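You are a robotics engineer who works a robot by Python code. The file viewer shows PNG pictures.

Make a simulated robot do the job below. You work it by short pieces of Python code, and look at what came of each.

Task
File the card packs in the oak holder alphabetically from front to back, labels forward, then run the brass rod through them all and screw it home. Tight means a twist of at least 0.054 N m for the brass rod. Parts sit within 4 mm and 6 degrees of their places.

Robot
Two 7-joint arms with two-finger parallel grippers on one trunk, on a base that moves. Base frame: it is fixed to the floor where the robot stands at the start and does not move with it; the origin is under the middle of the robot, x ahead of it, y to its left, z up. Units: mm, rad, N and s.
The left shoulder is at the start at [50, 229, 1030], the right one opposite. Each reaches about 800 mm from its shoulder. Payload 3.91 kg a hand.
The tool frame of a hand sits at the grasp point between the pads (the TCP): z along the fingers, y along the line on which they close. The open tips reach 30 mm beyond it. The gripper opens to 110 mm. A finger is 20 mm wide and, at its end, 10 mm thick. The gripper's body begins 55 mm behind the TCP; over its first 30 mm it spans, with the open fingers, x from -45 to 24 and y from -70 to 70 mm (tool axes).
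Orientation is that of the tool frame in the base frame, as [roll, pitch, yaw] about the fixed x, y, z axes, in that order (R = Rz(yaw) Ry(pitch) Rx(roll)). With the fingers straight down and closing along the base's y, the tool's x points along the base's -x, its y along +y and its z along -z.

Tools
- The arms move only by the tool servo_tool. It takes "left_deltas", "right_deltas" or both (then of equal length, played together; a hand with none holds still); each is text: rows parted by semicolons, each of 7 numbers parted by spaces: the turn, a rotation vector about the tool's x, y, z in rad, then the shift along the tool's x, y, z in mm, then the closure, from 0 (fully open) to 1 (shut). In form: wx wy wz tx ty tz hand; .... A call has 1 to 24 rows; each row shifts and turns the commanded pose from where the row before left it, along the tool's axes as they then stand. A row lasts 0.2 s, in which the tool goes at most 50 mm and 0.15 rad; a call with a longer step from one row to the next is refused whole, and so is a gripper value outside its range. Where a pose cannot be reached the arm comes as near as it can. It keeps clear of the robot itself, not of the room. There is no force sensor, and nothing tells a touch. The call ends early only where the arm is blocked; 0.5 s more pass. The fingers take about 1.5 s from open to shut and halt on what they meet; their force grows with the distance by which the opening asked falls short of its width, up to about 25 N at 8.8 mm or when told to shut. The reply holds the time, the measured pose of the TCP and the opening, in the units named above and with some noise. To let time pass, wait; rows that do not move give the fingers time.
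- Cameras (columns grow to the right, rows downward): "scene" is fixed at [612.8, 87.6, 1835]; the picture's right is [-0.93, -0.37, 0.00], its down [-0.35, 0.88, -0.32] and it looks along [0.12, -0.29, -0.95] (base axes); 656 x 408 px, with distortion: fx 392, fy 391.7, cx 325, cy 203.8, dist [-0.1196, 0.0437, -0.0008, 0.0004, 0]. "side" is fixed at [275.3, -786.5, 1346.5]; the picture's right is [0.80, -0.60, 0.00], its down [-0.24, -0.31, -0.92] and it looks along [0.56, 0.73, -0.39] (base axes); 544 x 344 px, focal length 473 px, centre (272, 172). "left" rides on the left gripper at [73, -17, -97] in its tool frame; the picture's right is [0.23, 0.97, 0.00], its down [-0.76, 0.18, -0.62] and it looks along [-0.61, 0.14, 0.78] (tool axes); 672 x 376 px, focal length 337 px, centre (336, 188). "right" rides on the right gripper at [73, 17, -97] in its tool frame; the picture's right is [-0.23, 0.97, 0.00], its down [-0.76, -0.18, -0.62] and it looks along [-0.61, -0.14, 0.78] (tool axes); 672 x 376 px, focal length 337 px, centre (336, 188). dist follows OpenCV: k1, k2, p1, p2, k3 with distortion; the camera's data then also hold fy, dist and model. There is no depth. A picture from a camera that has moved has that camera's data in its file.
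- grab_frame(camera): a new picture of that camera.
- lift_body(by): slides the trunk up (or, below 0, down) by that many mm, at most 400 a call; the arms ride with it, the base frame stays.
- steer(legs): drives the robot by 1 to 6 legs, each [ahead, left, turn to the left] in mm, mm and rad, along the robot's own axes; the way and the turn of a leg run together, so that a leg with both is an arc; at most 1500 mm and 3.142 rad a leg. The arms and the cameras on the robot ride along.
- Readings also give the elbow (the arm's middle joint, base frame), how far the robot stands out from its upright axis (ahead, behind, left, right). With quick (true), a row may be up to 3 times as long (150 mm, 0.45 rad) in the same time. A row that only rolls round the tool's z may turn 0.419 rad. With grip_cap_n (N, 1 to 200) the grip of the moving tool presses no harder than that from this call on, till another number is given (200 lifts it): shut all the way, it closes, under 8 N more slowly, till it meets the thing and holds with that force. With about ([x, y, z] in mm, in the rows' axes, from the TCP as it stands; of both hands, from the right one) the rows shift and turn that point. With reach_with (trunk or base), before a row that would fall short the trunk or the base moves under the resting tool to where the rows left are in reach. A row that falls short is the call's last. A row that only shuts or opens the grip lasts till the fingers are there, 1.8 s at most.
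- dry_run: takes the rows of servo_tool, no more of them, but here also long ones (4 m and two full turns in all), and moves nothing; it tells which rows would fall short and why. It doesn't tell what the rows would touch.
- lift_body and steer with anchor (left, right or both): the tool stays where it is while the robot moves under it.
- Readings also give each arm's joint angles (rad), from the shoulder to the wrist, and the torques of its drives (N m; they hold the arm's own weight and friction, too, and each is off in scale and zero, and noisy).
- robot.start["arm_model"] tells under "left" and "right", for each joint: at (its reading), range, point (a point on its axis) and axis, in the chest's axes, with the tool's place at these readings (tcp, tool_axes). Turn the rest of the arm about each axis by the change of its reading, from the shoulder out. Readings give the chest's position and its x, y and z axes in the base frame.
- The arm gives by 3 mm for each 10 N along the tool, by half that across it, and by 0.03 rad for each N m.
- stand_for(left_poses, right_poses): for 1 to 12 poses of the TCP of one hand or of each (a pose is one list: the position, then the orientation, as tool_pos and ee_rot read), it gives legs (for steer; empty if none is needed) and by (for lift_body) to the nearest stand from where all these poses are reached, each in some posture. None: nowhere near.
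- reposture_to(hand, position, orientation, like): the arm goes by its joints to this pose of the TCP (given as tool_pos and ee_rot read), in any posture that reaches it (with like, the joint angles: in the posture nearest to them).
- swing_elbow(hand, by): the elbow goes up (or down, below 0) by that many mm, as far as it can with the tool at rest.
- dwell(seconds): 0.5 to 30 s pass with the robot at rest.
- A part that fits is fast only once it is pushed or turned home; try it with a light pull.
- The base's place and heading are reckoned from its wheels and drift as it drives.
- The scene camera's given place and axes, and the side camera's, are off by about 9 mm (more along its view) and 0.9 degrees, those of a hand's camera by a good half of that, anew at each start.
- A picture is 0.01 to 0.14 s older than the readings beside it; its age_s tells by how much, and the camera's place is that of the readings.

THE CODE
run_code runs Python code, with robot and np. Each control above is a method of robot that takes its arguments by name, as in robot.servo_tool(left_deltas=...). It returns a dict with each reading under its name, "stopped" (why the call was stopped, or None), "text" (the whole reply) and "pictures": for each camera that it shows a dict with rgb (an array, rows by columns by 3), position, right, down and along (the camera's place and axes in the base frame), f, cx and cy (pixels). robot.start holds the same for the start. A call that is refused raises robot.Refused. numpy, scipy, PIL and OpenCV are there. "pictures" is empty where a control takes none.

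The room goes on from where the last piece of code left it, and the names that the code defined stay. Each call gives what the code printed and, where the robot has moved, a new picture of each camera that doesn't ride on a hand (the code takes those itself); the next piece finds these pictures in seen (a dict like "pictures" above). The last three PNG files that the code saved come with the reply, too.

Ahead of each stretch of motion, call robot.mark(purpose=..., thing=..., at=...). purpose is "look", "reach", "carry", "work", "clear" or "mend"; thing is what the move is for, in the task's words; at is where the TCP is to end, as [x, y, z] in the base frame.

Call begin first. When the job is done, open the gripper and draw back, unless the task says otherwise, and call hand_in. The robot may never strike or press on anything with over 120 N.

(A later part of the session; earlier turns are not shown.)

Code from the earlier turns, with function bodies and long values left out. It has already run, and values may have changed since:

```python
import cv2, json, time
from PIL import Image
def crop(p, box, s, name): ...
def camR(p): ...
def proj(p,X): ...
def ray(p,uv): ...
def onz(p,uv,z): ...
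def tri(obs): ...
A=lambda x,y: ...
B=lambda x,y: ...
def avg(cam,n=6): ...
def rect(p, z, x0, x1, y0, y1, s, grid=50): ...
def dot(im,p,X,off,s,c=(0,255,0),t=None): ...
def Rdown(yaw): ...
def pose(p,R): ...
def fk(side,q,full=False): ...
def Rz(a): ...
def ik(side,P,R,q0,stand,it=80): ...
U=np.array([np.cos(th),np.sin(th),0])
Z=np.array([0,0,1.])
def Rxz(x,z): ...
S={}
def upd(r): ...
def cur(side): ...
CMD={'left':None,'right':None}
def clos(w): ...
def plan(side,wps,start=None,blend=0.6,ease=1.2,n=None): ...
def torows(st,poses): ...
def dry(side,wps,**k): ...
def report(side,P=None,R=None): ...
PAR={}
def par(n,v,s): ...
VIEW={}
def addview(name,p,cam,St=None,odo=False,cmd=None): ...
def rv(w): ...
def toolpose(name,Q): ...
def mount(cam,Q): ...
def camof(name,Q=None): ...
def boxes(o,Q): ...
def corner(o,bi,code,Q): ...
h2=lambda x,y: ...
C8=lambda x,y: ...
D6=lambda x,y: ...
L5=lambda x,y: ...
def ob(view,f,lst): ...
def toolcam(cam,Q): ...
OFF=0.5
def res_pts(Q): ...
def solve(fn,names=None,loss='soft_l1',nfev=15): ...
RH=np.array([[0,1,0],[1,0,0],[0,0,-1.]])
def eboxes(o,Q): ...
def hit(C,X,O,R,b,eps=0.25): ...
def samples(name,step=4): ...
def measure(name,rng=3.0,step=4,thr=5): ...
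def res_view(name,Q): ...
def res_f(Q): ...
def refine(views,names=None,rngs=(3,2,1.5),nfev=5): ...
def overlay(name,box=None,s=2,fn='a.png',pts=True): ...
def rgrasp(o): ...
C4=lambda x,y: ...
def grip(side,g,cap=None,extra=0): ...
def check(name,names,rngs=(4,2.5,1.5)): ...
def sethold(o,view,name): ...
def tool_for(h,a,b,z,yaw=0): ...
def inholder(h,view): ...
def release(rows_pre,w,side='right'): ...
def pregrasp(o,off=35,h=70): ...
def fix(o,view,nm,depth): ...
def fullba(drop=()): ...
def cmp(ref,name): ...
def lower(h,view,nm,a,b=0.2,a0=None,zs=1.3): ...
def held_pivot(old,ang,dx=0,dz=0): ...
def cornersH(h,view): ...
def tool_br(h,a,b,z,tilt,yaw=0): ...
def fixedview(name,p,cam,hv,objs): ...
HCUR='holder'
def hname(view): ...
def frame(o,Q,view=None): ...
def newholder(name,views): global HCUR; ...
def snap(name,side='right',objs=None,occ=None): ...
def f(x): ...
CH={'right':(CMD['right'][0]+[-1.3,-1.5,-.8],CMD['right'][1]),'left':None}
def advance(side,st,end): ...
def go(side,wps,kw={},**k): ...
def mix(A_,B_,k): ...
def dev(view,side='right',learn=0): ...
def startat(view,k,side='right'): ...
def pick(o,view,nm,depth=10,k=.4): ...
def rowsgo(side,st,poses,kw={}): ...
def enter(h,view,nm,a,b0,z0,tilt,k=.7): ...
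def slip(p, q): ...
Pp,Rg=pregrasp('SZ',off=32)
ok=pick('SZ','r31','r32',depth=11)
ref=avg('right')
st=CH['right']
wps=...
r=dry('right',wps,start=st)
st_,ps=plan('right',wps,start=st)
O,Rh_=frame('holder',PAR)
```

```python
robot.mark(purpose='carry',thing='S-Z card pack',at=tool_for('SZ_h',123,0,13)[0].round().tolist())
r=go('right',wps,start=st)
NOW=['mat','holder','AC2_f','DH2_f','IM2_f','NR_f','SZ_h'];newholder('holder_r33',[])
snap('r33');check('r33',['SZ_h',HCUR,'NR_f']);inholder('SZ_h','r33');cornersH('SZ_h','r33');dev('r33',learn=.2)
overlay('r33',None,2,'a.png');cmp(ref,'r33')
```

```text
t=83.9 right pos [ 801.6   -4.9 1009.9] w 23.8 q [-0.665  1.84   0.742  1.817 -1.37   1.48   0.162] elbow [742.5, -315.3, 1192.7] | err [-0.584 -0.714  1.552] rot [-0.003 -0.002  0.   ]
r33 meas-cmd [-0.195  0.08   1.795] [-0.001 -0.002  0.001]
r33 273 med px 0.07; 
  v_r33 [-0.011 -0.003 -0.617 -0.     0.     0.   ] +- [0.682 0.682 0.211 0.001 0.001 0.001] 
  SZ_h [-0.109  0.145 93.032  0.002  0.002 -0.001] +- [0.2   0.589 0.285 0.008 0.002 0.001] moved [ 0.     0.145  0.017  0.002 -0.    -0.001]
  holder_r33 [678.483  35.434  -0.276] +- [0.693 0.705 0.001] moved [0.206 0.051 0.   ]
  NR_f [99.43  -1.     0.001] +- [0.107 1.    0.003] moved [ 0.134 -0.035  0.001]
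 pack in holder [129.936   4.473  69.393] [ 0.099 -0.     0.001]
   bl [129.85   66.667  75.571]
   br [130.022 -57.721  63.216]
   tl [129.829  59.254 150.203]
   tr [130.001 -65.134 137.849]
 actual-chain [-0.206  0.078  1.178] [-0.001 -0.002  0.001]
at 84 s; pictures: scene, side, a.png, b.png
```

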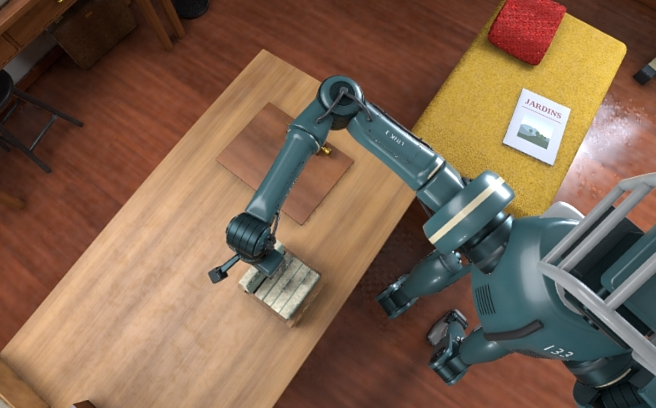

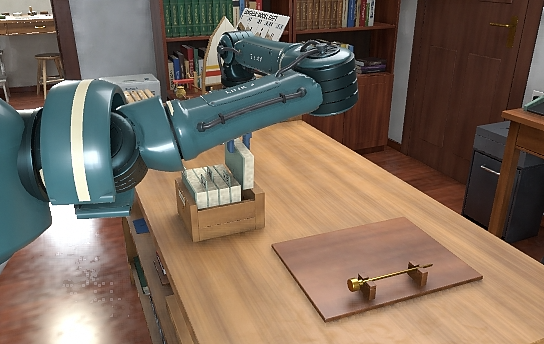

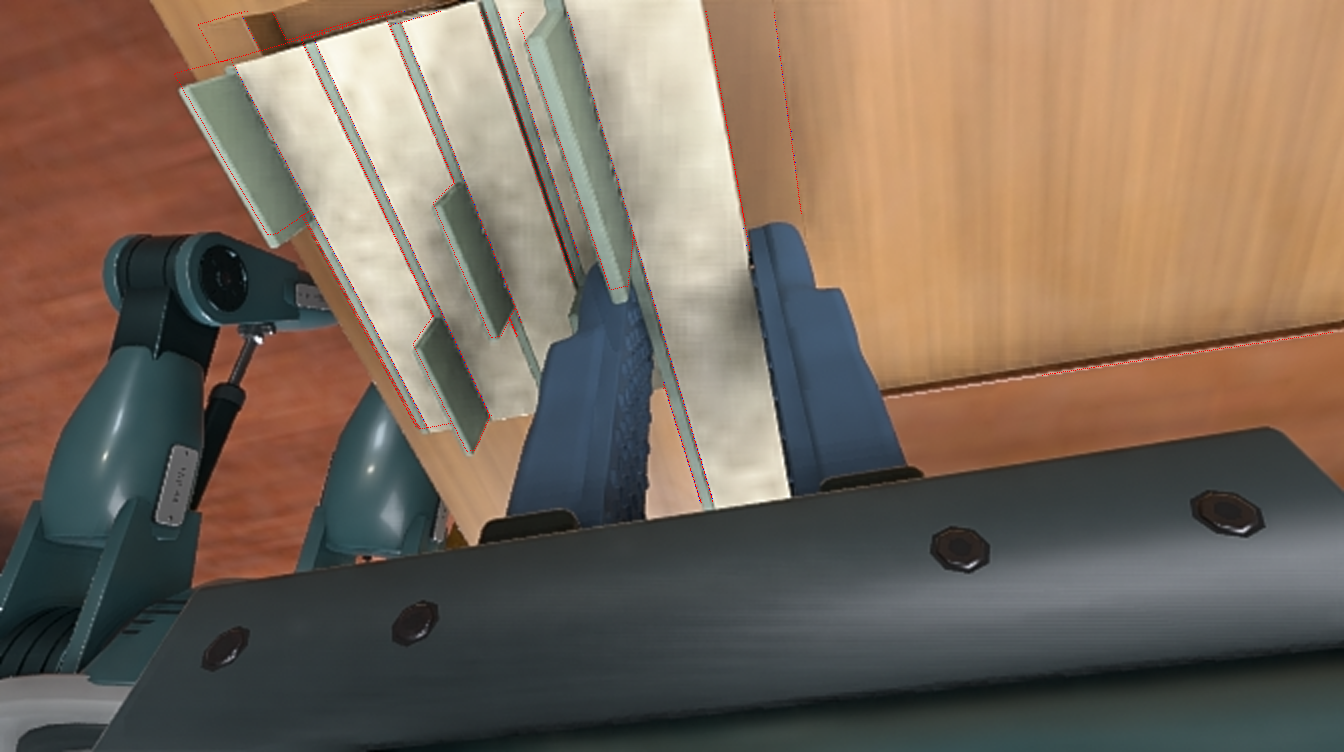

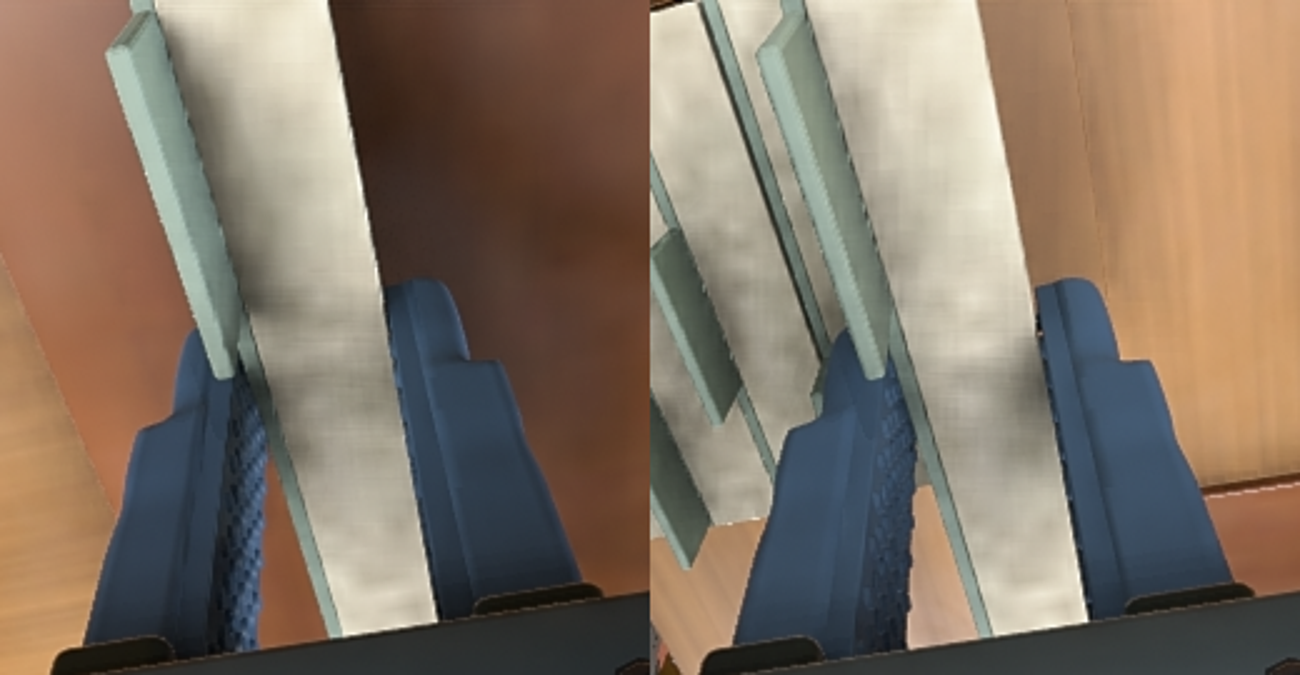

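```python
st=startat('r33',.7);h='SZ_h'
ps=[tool_br(h,a,-57.5,z,.1) for a,z in[(127,62),(123.5,60.5),(121.8,60),(121.8,59),(121.8,56),(121.8,52),(122,48),(122,46)]]
rowsgo('right',st,ps);print(S['right_joint torques'])
par('NR2_f',PAR['NR_f'],[2,1,.02]);NOW=['mat','holder','AC2_f','DH2_f','IM2_f','NR2_f','SZ_h'];newholder('holder_r34',[])
snap('r34');check('r34',['SZ_h',HCUR,'NR2_f']);inholder('SZ_h','r34');cornersH('SZ_h','r34');dev('r34')
overlay('r34',None,2,'a.png');cmp(ref,'r34')
```

```text
t=85.9 right pos [795.5  -2.2 992.9] w 23.8 q [-0.688  1.838  0.719  1.845 -1.384  1.433  0.183] elbow [743.6, -315.9, 1191.3] | err [ 1.1   -0.363  0.536] rot [ 0.001  0.002 -0.002]
[8.21, 7.88, 6.1, -1.39, -0.03, -0.24, -0.01]
r34 meas-cmd [ 1.405 -0.658  0.723] [ 0.001  0.002 -0.001]
r34 294 med px 0.09; 
  v_r34 [-0.033 -0.022 -0.017  0.     0.001  0.   ] +- [0.682 0.682 0.139 0.001 0.001 0.001] 
  SZ_h [-0.109  0.179 93.1    0.001  0.002 -0.001] +- [0.2   0.59  0.293 0.008 0.002 0.001] moved [ 0.     0.034  0.068 -0.001 -0.    -0.   ]
  holder_r34 [679.084  35.84   -0.278] +- [0.689 0.701 0.001] moved [ 0.6    0.406 -0.002]
  NR2_f [98.32  -1.582  0.001] +- [0.111 0.411 0.003] moved [-1.111 -0.582 -0.   ]
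 pack in holder [122.755   4.147  52.882] [0.101 0.003 0.001]
   bl [122.701  66.331  59.158]
   br [122.81  -58.037  46.607]
   tl [122.915  58.801 133.779]
   tr [123.025 -65.568 121.228]
 actual-chain [ 1.273 -0.653  1.356] [ 0.001  0.002 -0.   ]
at 86 s; pictures: scene, side, a.png, b.png
```

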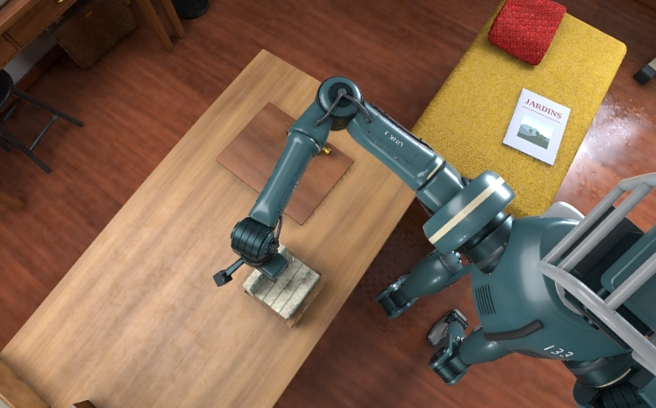

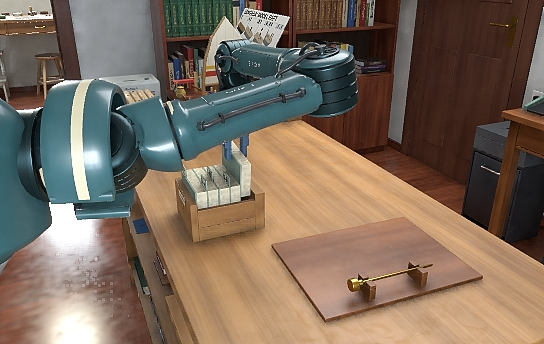

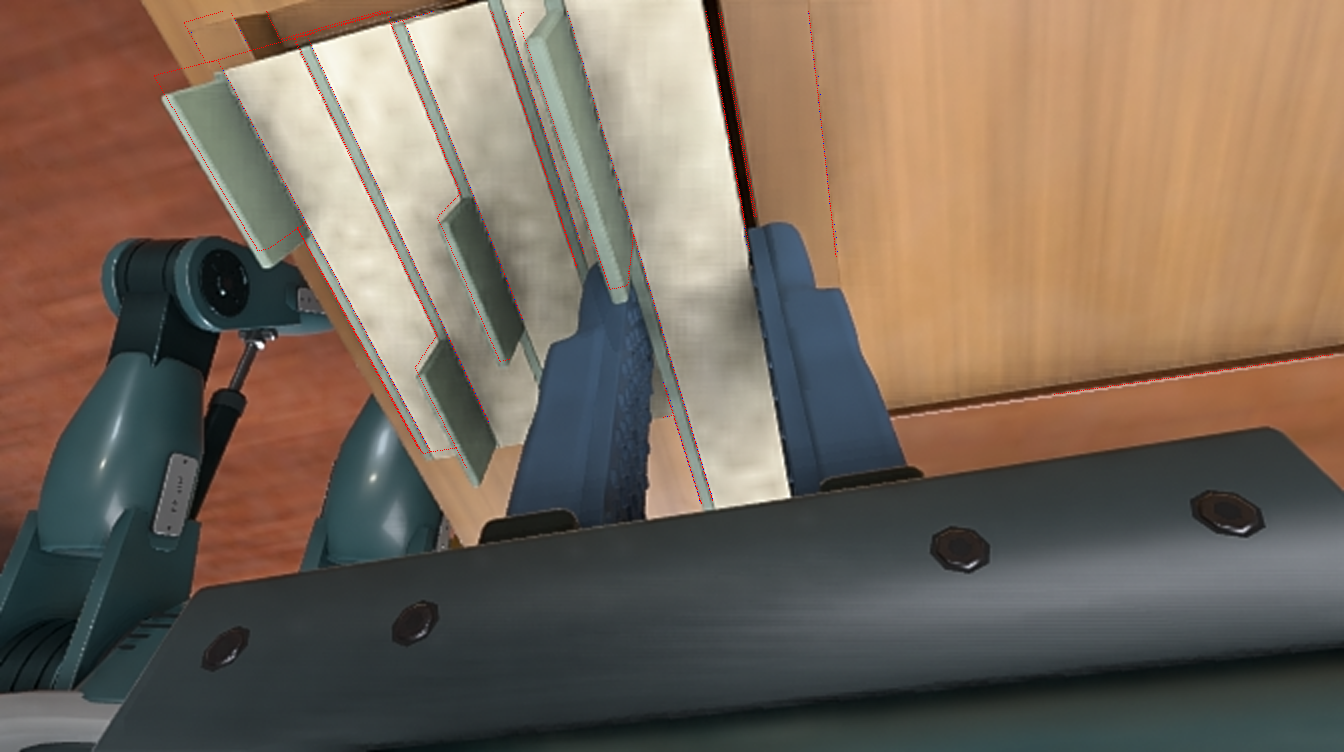

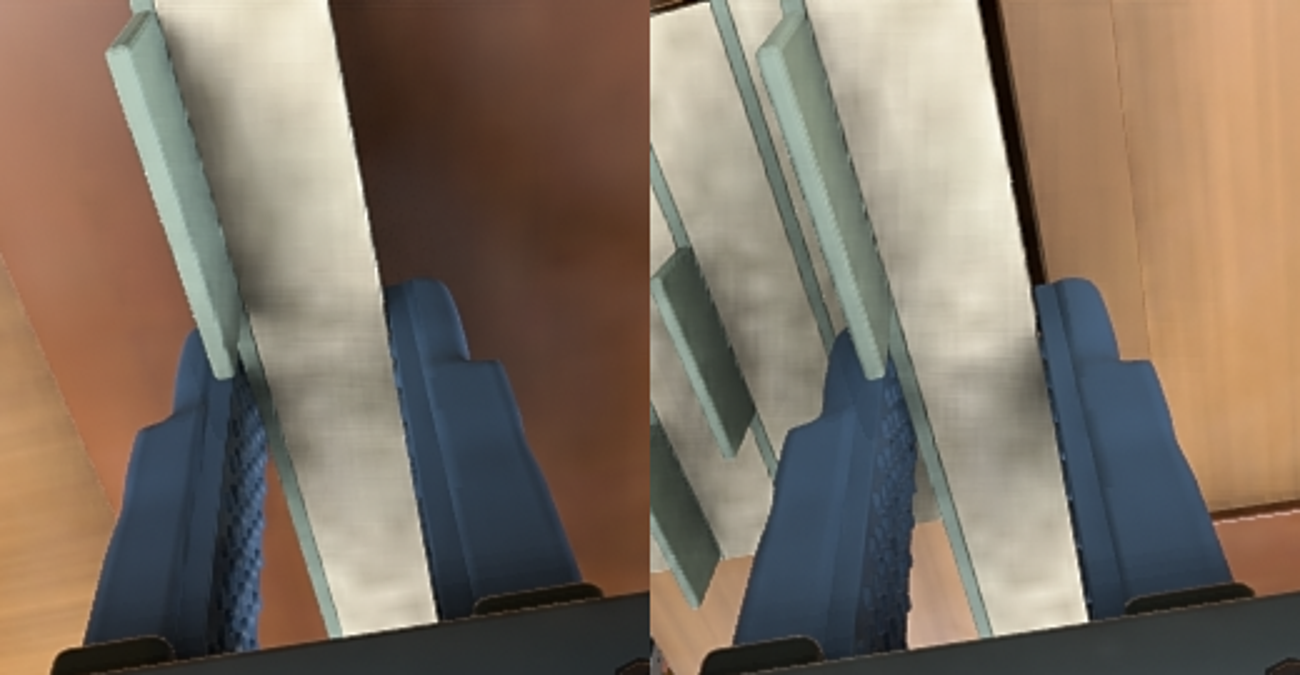

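```python
st=startat('r34',.8);h='SZ_h';a=123.4
ps=[tool_br(h,a,b,z,.1) for b,z in[(-57.8,43),(-58,37),(-59.5,33.5),(-63,33),(-65.8,33),(-65.8,33),(-65.8,31),(-65.6,28),(-65.3,25),(-65.0,22),(-64.6,19.5)]]
rowsgo('right',st,ps);print(S['right_joint torques'])
newholder('holder_r35',[]);snap('r35');check('r35',['SZ_h',HCUR]);inholder('SZ_h','r35');cornersH('SZ_h','r35');dev('r35')
overlay('r35',None,2,'a.png');cmp(ref,'r35')
```

```text
t=88.4 right pos [796.3  -6.7 967.2] w 23.8 q [-0.703  1.794  0.682  1.878 -1.436  1.379  0.187] elbow [741.5, -326.6, 1177.6] | err [1.947 2.177 1.268] rot [ 0.014 -0.    -0.001]
[6.19, 7.12, 4.33, -0.7, 0.25, 1.05, -0.06]
r35 meas-cmd [2.032 2.182 1.787] [0.015 0.    0.001]
r35 357 med px 0.07; 
  v_r35 [ 0.003  0.025  0.022  0.     0.001 -0.   ] +- [0.682 0.682 0.131 0.001 0.001 0.001] 
  SZ_h [-0.109  0.273 93.15   0.     0.002 -0.002] +- [0.2   0.589 0.293 0.008 0.002 0.001] moved [ 0.     0.094  0.05  -0.001  0.    -0.001]
  holder_r35 [679.023  35.388  -0.28 ] +- [0.685 0.693 0.001] moved [-0.061 -0.452 -0.002]
 pack in holder [124.333   2.346  27.641] [0.115 0.004 0.003]
   bl [124.163  64.434  34.799]
   br [124.503 -59.743  20.483]
   tl [124.452  55.845 109.305]
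   tr [124.792 -68.332  94.989]
 actual-chain [3.007 1.7   2.892] [0.016 0.002 0.   ]
at 88 s; pictures: scene, side, a.png, b.png
```

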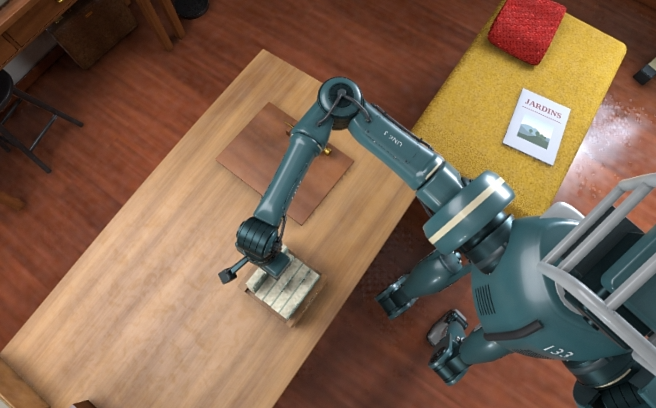

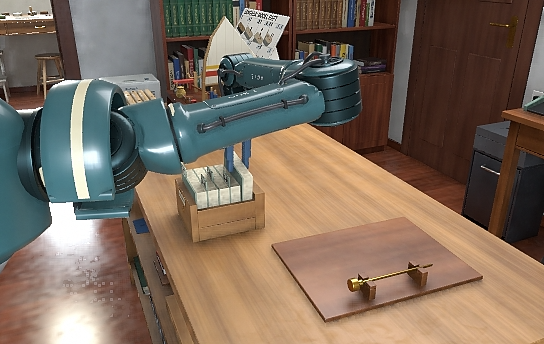

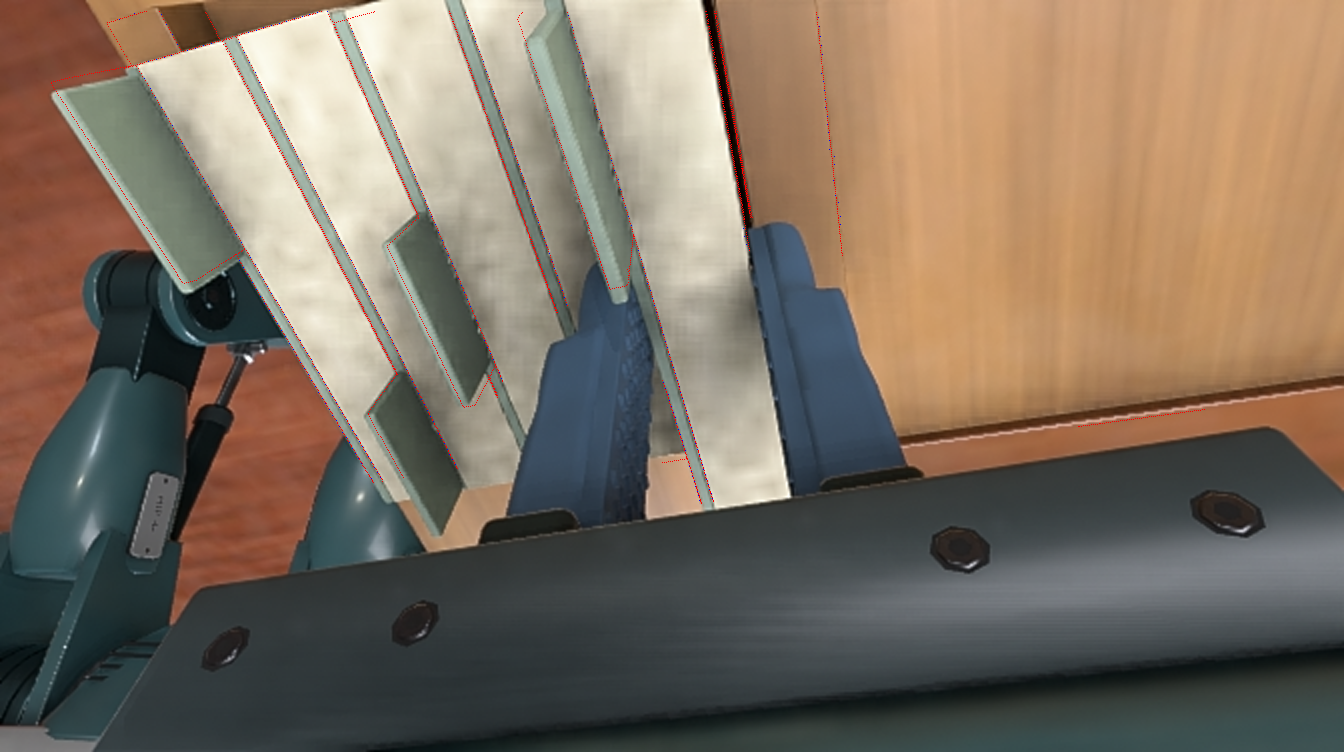

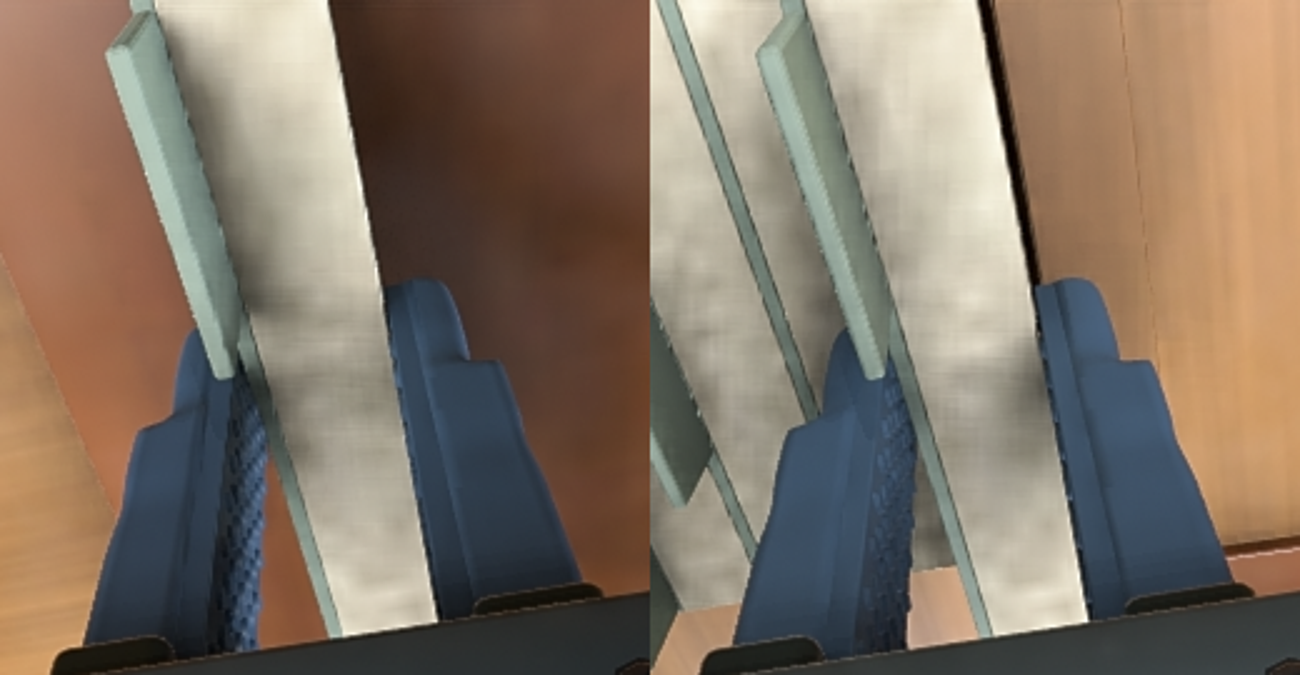

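```python
sdx=avg('side');scx=avg('scene')
fixedview('tsd',sdx,'side','r35',['holder']);fixedview('tsc',scx,'scene','r35',['holder'])
for n in('tsd','tsc'): VIEW[n]['H']=HCUR;VIEW[n]['occ']=['AC2_f','DH2_f','IM2_f','NR2_f','SZ_h']
b=PAR[HCUR].copy()
SD=refine(['tsd','tsc'],[HCUR],rngs=(2.5,1.5));print(PAR[HCUR]-b,SD[HCUR])
overlay('tsd',(165,120,275,250),8,'b.png');overlay('tsc',(235,235,335,335),10,'c.png')
del VIEW['tsd'],VIEW['tsc']
PAR[HCUR]=b
crop(VIEW['r35']['p'],(0,0,250,150),5,'a.png');overlay('r35',(0,0,250,150),5,'a.png')
```

```text
tsd 61 med px 0.16; tsc 37 med px 0.18; 
[ 0.038 -1.015  0.005] [0.263 0.353 0.003]
at 88 s; pictures: b.png, c.png, a.png
```

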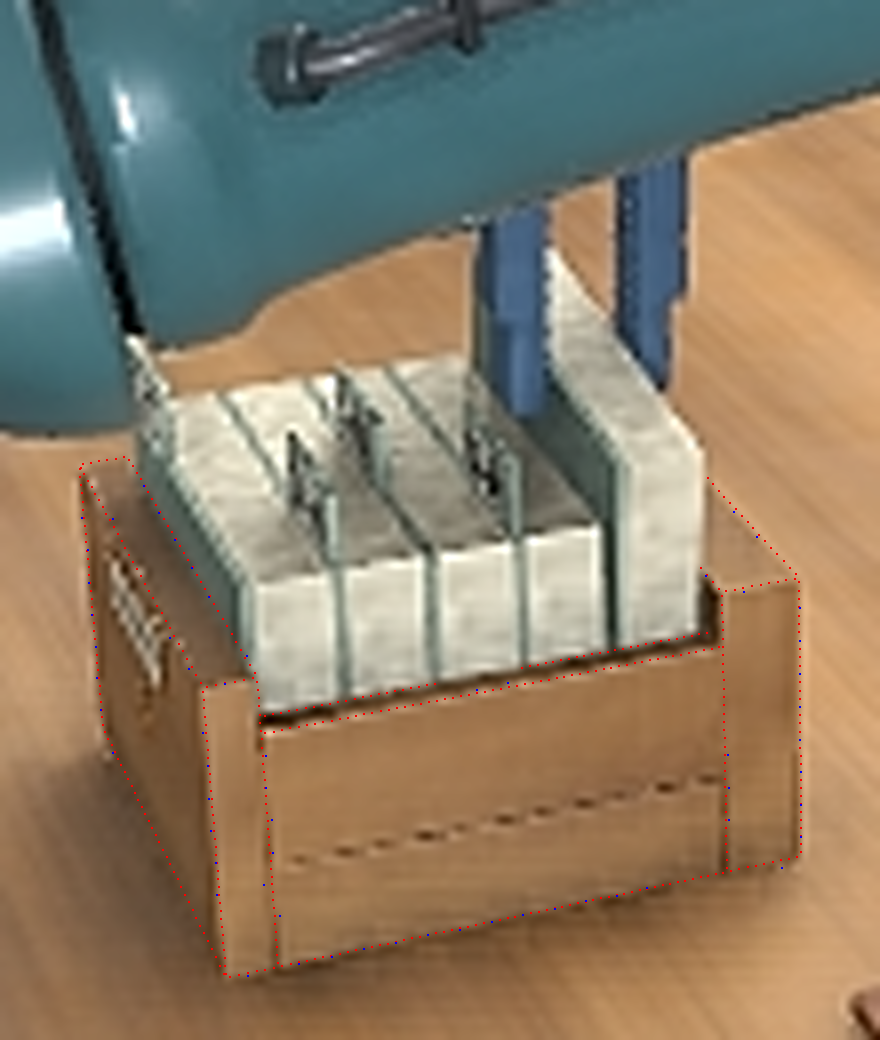

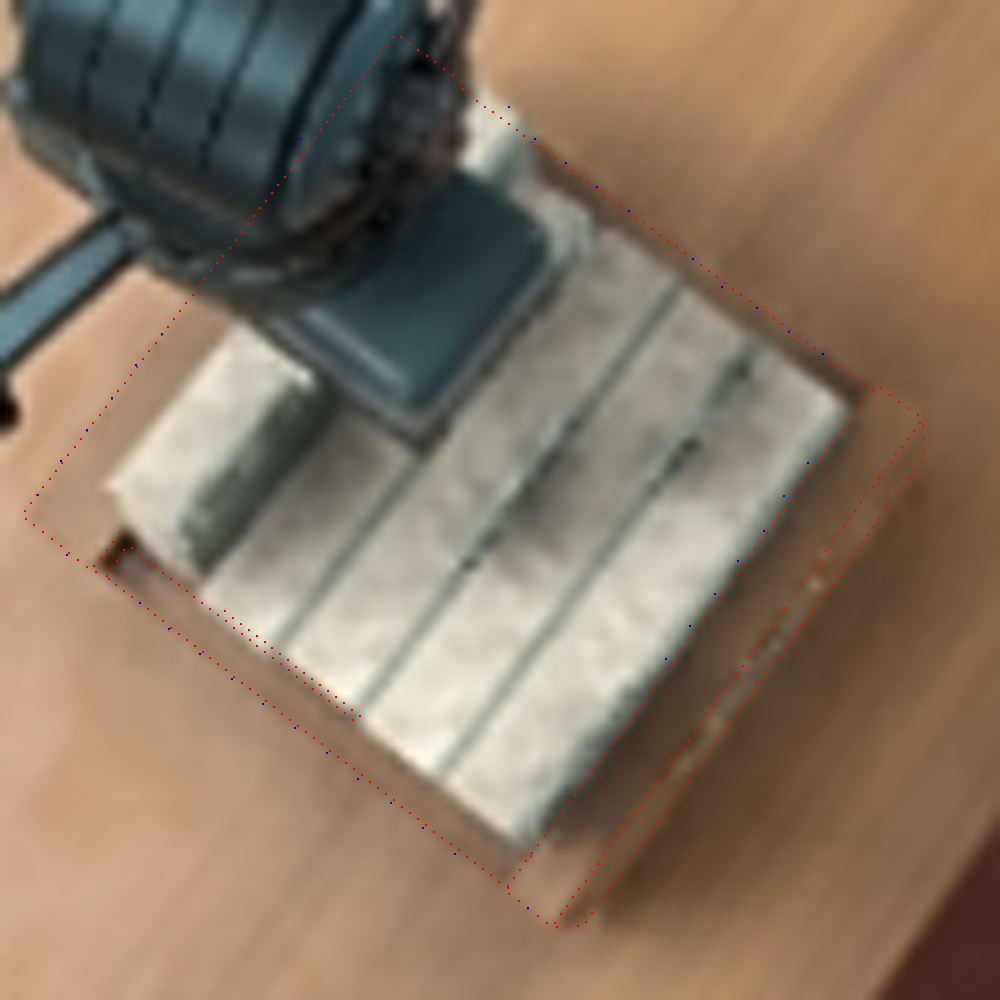

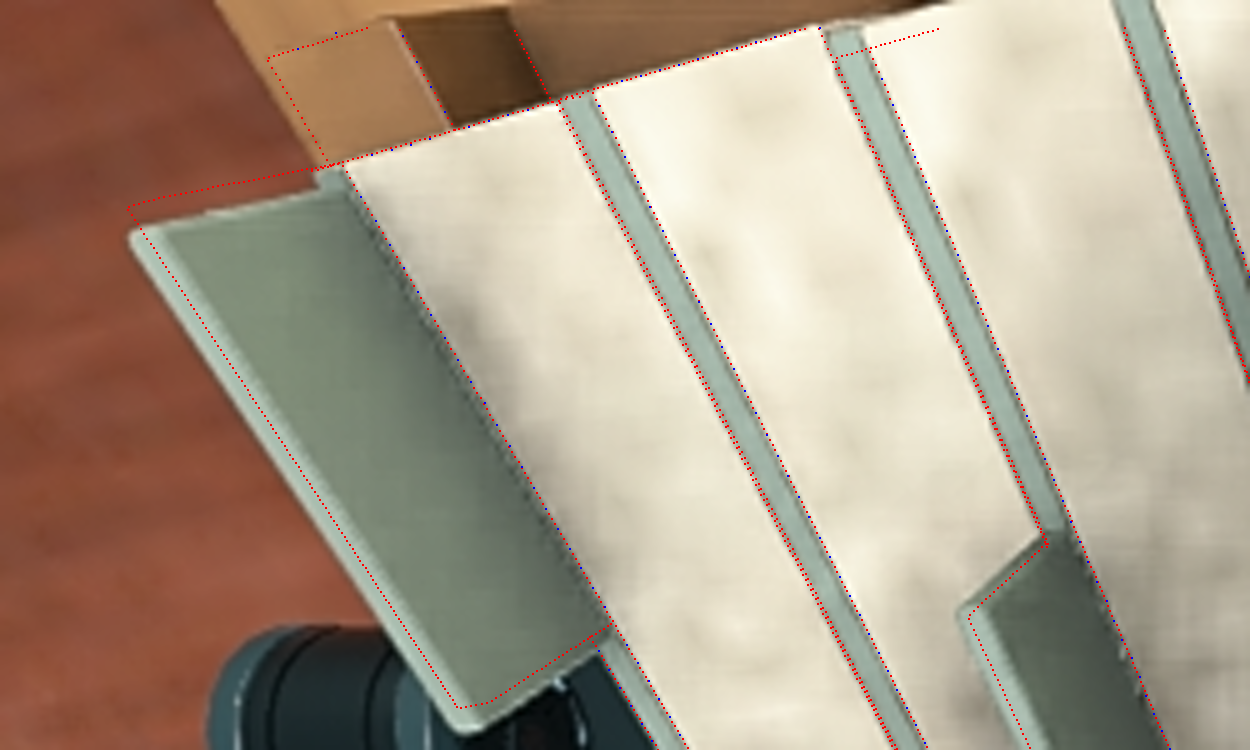

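```python
st=startat('r35',.15)
wps=[(*tool_br('SZ_h',122.5,-63.0,18,.04),None,3),(*tool_br('SZ_h',122.3,-62.0,12.8,0),None,4)]
r=go('right',wps,start=st,blend=.25)
print(S['right_joint torques'])
par('IM2_f',[74.2,0,0],[2,2,.02]);par('NR2_f',[98.3,0,0],[2,2,.02])
newholder('holder_r36',[]);snap('r36');check('r36',['SZ_h',HCUR,'IM2_f','NR2_f']);inholder('SZ_h','r36');cornersH('SZ_h','r36');dev('r36')
overlay('r36',None,2,'a.png');cmp(ref,'r36')
```

```text
t=89.7 right pos [796.9   2.2 954.7] w 23.8 q [-0.829  1.92   0.716  1.785 -1.368  1.389  0.183] elbow [747.4, -290.4, 1196.3] | err [ 0.374 -0.271  1.222] rot [-0.003 -0.001  0.002]
[8.12, 6.81, 5.53, -1.42, 0.03, -0.68, -0.02]
r36 meas-cmd [-0.121 -0.324  1.12 ] [-0.002  0.     0.002]
r36 350 med px 0.07; 
  v_r36 [ 0.009 -0.019 -0.17   0.001  0.     0.   ] +- [0.682 0.682 0.109 0.001 0.001 0.001] 
  SZ_h [-0.109  0.307 93.161 -0.     0.002 -0.002] +- [0.2   0.589 0.294 0.008 0.002 0.001] moved [ 0.     0.034  0.011 -0.     0.    -0.   ]
  holder_r36 [678.851  35.739  -0.279] +- [0.688 0.698 0.001] moved [-0.171  0.351  0.   ]
  IM2_f [74.117  0.126  0.001] +- [0.069 0.154 0.002] moved [-0.083  0.126  0.001]
  NR2_f [98.396  0.282  0.003] +- [0.092 0.275 0.002] moved [0.096 0.282 0.003]
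 pack in holder [122.576  -0.312  13.74 ] [-0.001 -0.     0.002]
   bl [122.425  62.188  13.668]
   br [122.728 -62.812  13.813]
   tl [122.403  62.275  88.667]
   tr [122.706 -62.725  88.813]
 actual-chain [ 0.335 -0.06   1.409] [0.001 0.001 0.002]
at 90 s; pictures: scene, side, a.png, b.png
```

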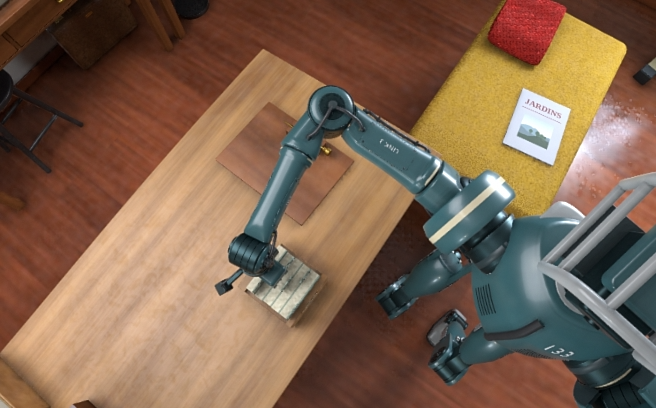

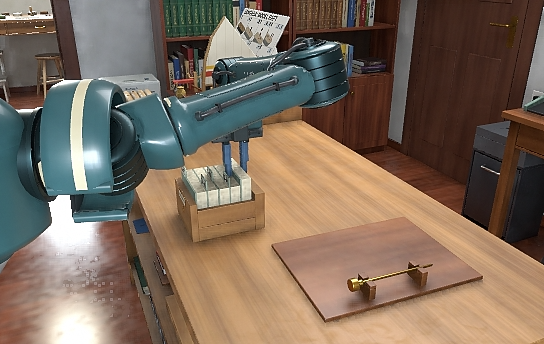

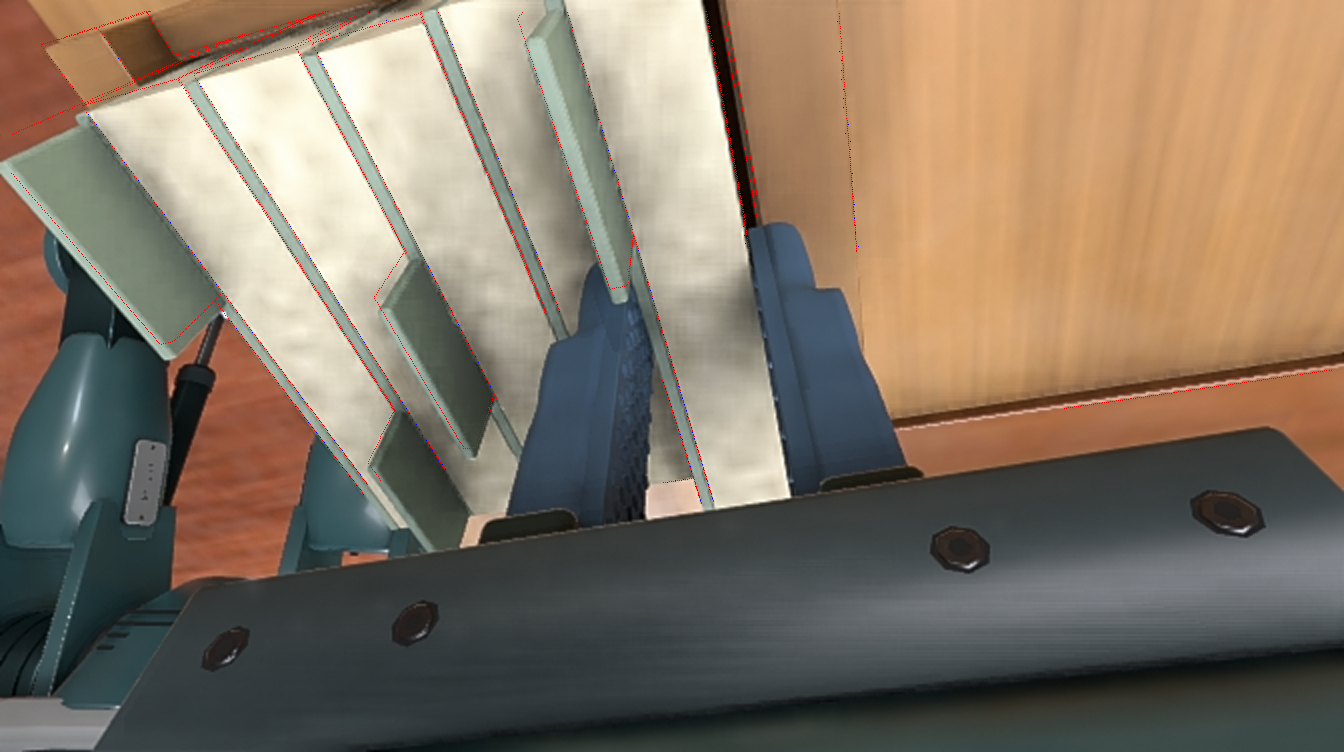

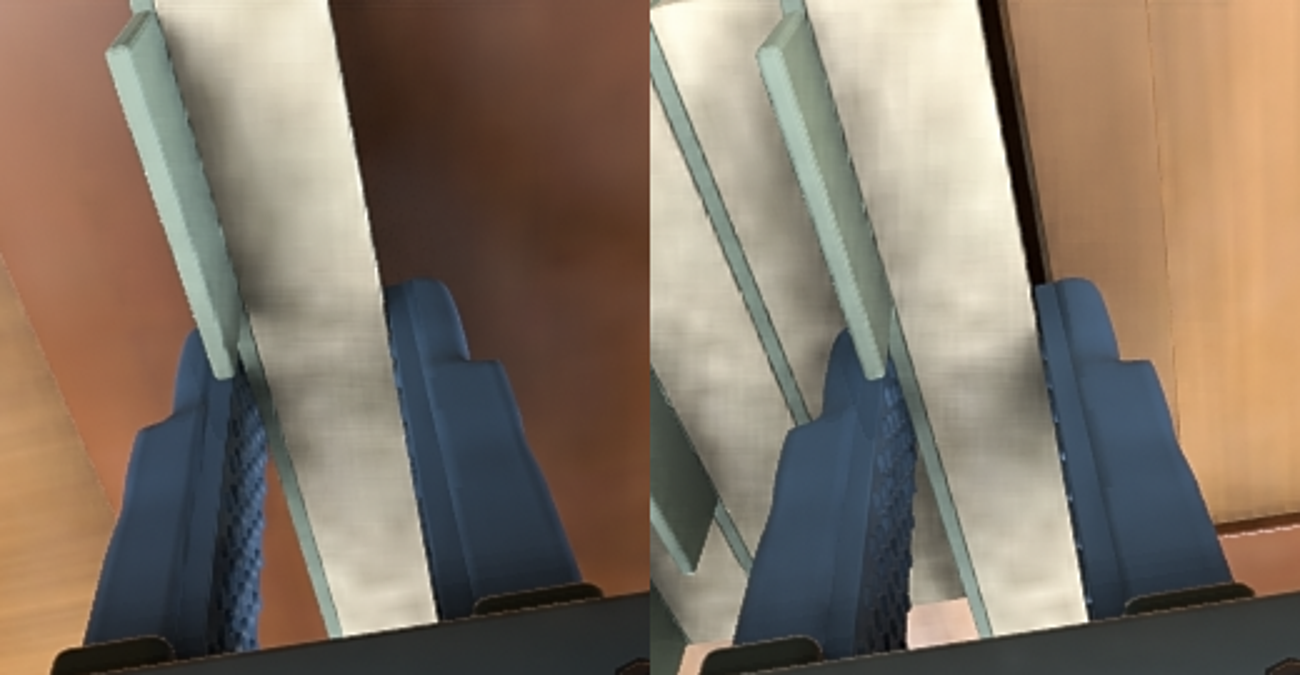

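```python
robot.mark(purpose='clear',thing='S-Z card pack',at=(CMD['right'][0]+45*Z).round().tolist())
r=release([],32)
par('SZ_f',[123,0,0],[2,2,.02]);NOW=['mat','holder','AC2_f','DH2_f','IM2_f','NR2_f','SZ_f']
newholder('holder_r37',[]);snap('r37');check('r37',['SZ_f',HCUR,'IM2_f','NR2_f','AC2_f','DH2_f'])
overlay('r37',None,2,'a.png')
crop(VIEW['r4']['p'],(440,0,560,180),6,'b.png')
def tile(lst,fn):
    ims=[cv2.resize(VIEW[v]['p']['rgb'][y:y+h,x:x+w],None,fx=s,fy=s,interpolation=cv2.INTER_CUBIC) for v,x,y,w,h,s in lst]
    Hh=max(i.shape[0] for i in ims);Image.fromarray(np.hstack([np.pad(i,((0,Hh-i.shape[0]),(0,0),(0,0))) for i in ims])).save(fn)
tile([('r9',20,30,100,100,6),('r25',115,160,100,100,6),('r31',510,60,60,100,6)],'c.png')
```

```text
r37 meas-cmd [0.628 1.339 1.746] [-0.     0.001  0.003]
r37 413 med px 0.07; 
  v_r37 [-0.006  0.054 -0.414  0.    -0.    -0.   ] +- [0.682 0.682 0.128 0.001 0.001 0.001] 
  SZ_f [123.568  -0.893  -0.004] +- [0.08  0.29  0.001] moved [ 0.568 -0.893 -0.004]
  holder_r37 [678.956  34.738  -0.28 ] +- [0.689 0.697 0.001] moved [ 0.105 -1.001 -0.   ]
  IM2_f [74.143  1.572  0.001] +- [0.109 0.116 0.002] moved [0.026 1.445 0.   ]
  NR2_f [98.392  1.138  0.001] +- [0.11  0.136 0.002] moved [-0.005  0.856 -0.001]
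  AC2_f [25.859  1.387  0.003] +- [0.108 0.144 0.002] moved [0.004 1.021 0.   ]
  DH2_f [50.029  1.508  0.002] +- [0.102 0.146 0.002] moved [-0.024  1.032  0.001]
at 90 s; pictures: scene, side, a.png, b.png, c.png
```

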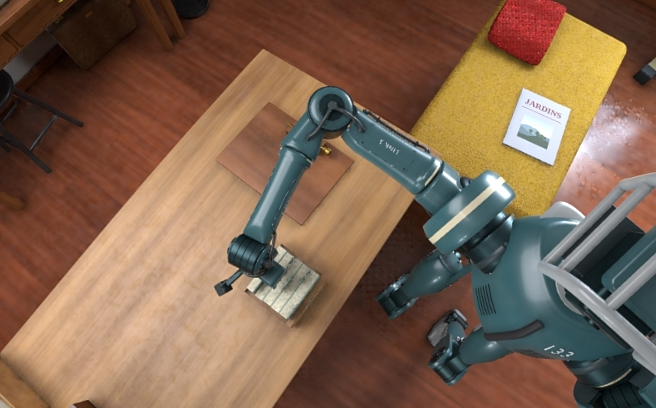

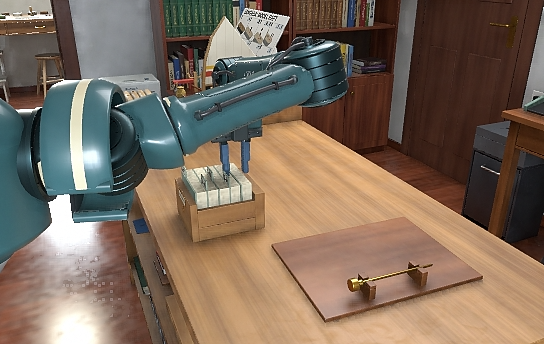

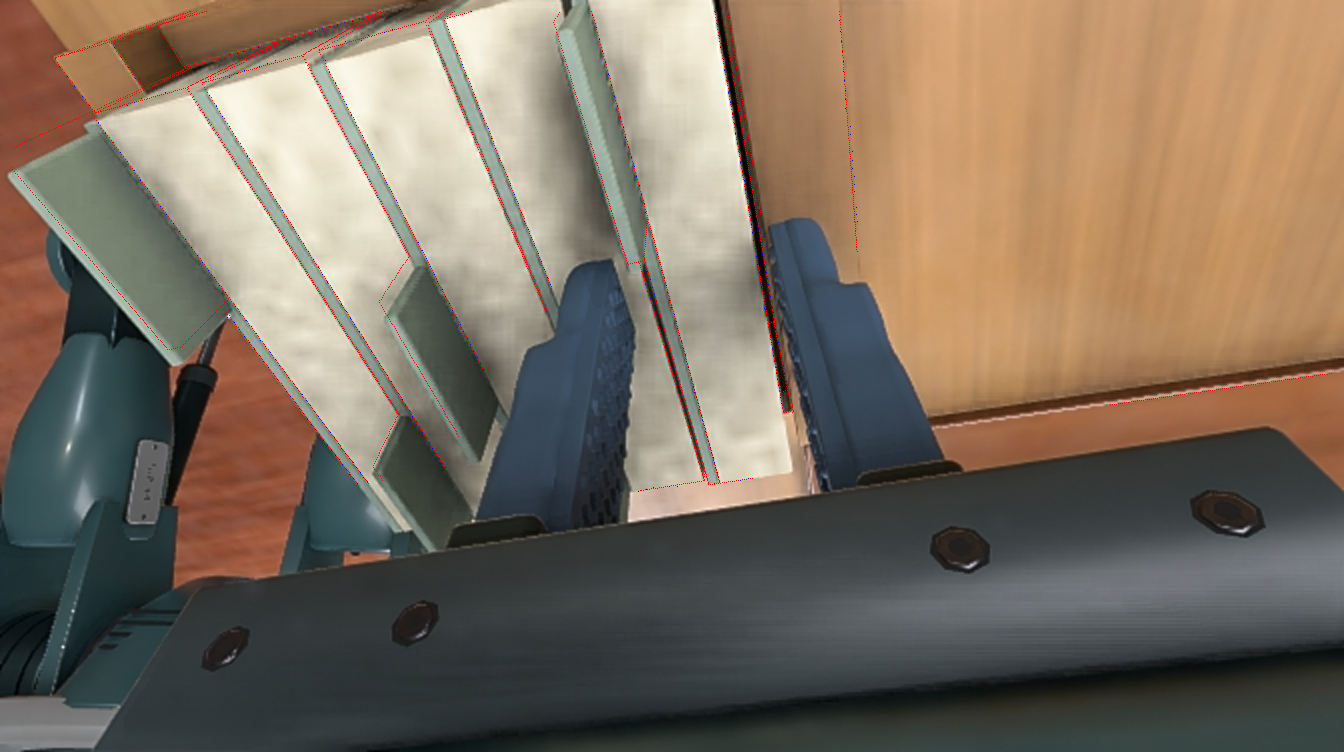

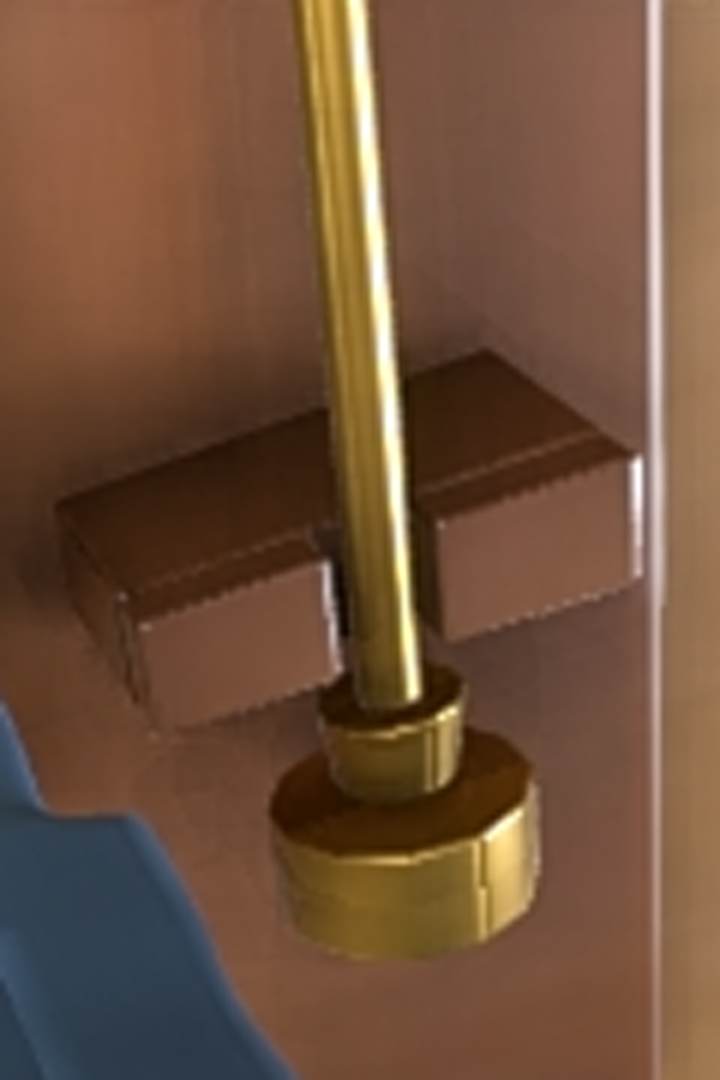

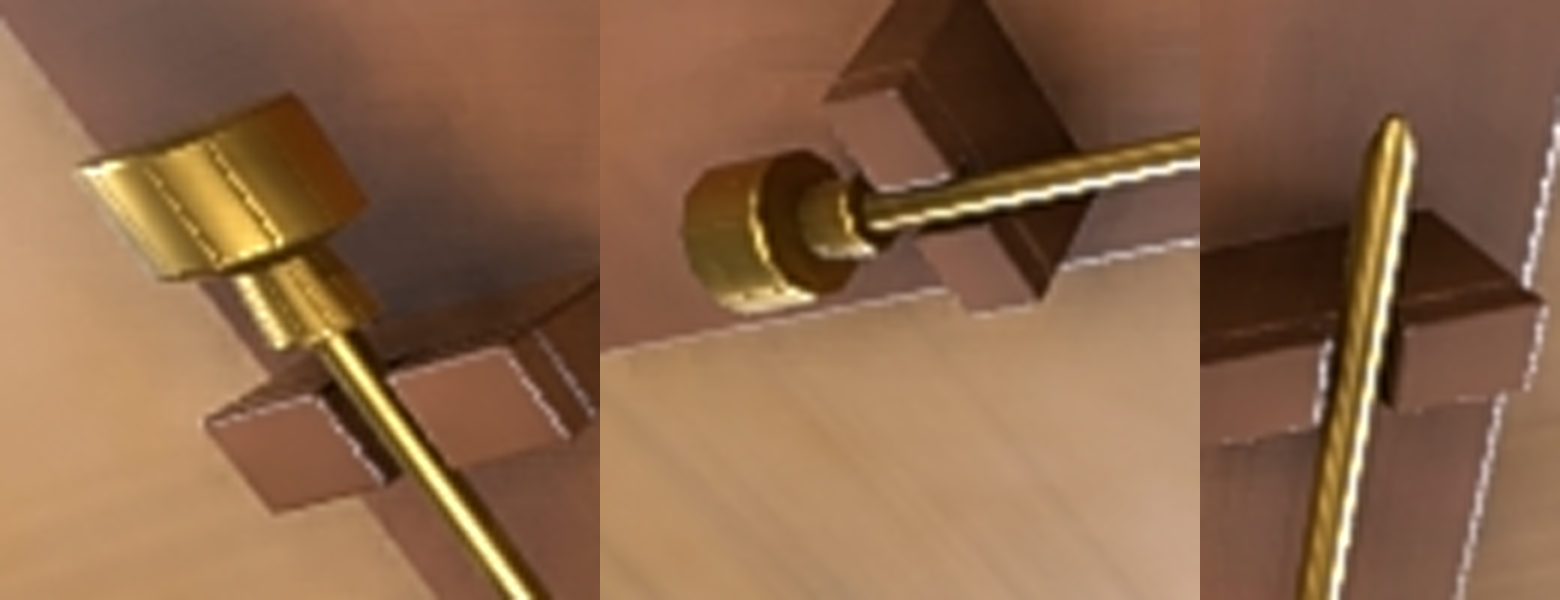

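```python
def T2(lst): return tri([(camof(v),np.array(uv)+OFF) for v,uv in lst])
cc=lambda x,y,x0,y0,s:(x0+(x+.5)/s-.5,y0+(y+.5)/s-.5)
tip,e=T2([('r31',cc(193,114,510,60,6)),('r25',h2(655,325))]);print('tip',tip,e)
jn,e=T2([('r4',cc(392,697,440,0,6)),('r9',cc(322,333,20,30,6)),('r25',cc(268,212,115,160,6))]);print('junction',jn,e)
d=(tip-jn)/np.linalg.norm(tip-jn);print(d,np.linalg.norm(tip-jn),np.arctan2(d[1],d[0]))
RODP=dict(L=np.linalg.norm(tip-jn),r=2.5,nl=10,nr=6,kl=13,kr=12)
def rodpts(J,d,RP=None):
    RP=RP or RODP;e1=np.cross(d,Z if abs(d[2])<.9 else U);e1/=np.linalg.norm(e1);e2=np.cross(d,e1);a=np.linspace(0,2*np.pi,60)[:,None];out=[]
    for s,r_ in[(RP['L'],.3),(RP['L']-6,RP['r']),(RP['L']/2,RP['r']),(0,RP['r']),(0,RP['nr']),(-RP['nl'],RP['nr']),(-RP['nl'],RP['kr']),(-RP['nl']-RP['kl'],RP['kr'])]:
        out.append(J+s*d+r_*(np.cos(a)*e1+np.sin(a)*e2))
    return np.vstack(out)
def ovp(v,X,x,y,w,h,s):
    im=cv2.resize(VIEW[v]['p']['rgb'][y:y+h,x:x+w],None,fx=s,fy=s,interpolation=cv2.INTER_CUBIC)
    for a in ((proj(camof(v),X)-OFF-[x,y]+.5)*s-.5).round().astype(int):
        if 0<=a[0]<im.shape[1] and 0<=a[1]<im.shape[0]: im[a[1]:a[1]+2,a[0]:a[0]+2]=(0,255,255)
    return im
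def hs(ims,fn):
    Hh=max(i.shape[0] for i in ims);Image.fromarray(np.hstack([np.pad(i,((0,Hh-i.shape[0]),(0,0),(0,0))) for i in ims])).save(fn)
X=rodpts(jn,d)
hs([ovp('r4',X,470,90,80,80,7),ovp('r9',X,20,30,80,80,7),ovp('r25',X,115,160,70,80,7)],'a.png')
# holes
def onplane(v,uv,O,n):
    p=camof(v);r_=ray(p,np.array(uv)+OFF);return p['position']+r_*((O-p['position'])@n)/(r_@n)
hd=PAR['hd']
for v,uv in[('r7',h2(1126,95)),('r8',h2(1129,97)),('r5',h2(1018,46))]:
    O,R=frame('holder',PAR,v);print('back hole',R.T@(onplane(v,uv,O+R[:,0]*(hd[1]+hd[2]),R[:,0])-O))
O,R=frame('holder',PAR,'l0');print('front hole',R.T@(onplane('l0',L5(513,283),O,R[:,0])-O))
for v,o,uv in[('r10','NR',h2(384,486)),('r19','NR',h2(1307,240)),('r16','SZ',h2(1318,192))]:
    O,R=frame(o,PAR,v);print('pack hole',R.T@(onplane(v,uv,O-12*R[:,0],R[:,0])-O))
O,R=frame('holder',PAR);print(O,PAR[HCUR])
for v,uv in[('r7',h2(322,0)),('r7',h2(525,428)),('r5',h2(400,0)),('r5',h2(548,345))]:
    print('edge',R.T@(onz(camof(v),np.array(uv)+OFF,PAR['zt'][0])-O))
hs([ovp('r7',X,545,30,40,40,12),ovp('r10',X,172,223,40,40,12),ovp('l0',X,222,116,40,40,12)],'b.png')
```

```text
tip [ 932.189 -416.804  848.059] [array([0.6, 0.2]), array([ 0.1, -0.5])]
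junction [ 794.035 -371.695  851.135] [array([-0.1,  0.8]), array([ 0.3, -0. ]), array([0.5, 0.2])]
[ 0.95  -0.31  -0.021] 145.3643037956457 -0.3156000354834494
back hole [138.375   0.294  41.662]
back hole [138.375   0.52   41.649]
back hole [138.375   0.222  41.145]
front hole [-0.    -0.003 42.178]
pack hole [-12.      0.439  14.298]
pack hole [-12.      0.296  12.634]
pack hole [-12.      0.138  11.703]
[678.956  34.738 818.169] [678.956  34.738  -0.28 ]
edge [-69.888  61.518   0.   ]
edge [ -68.799 -110.428    0.   ]
edge [-69.727  55.518   0.   ]
edge [ -66.6   -105.948    0.   ]
at 90 s; pictures: a.png, b.png
```

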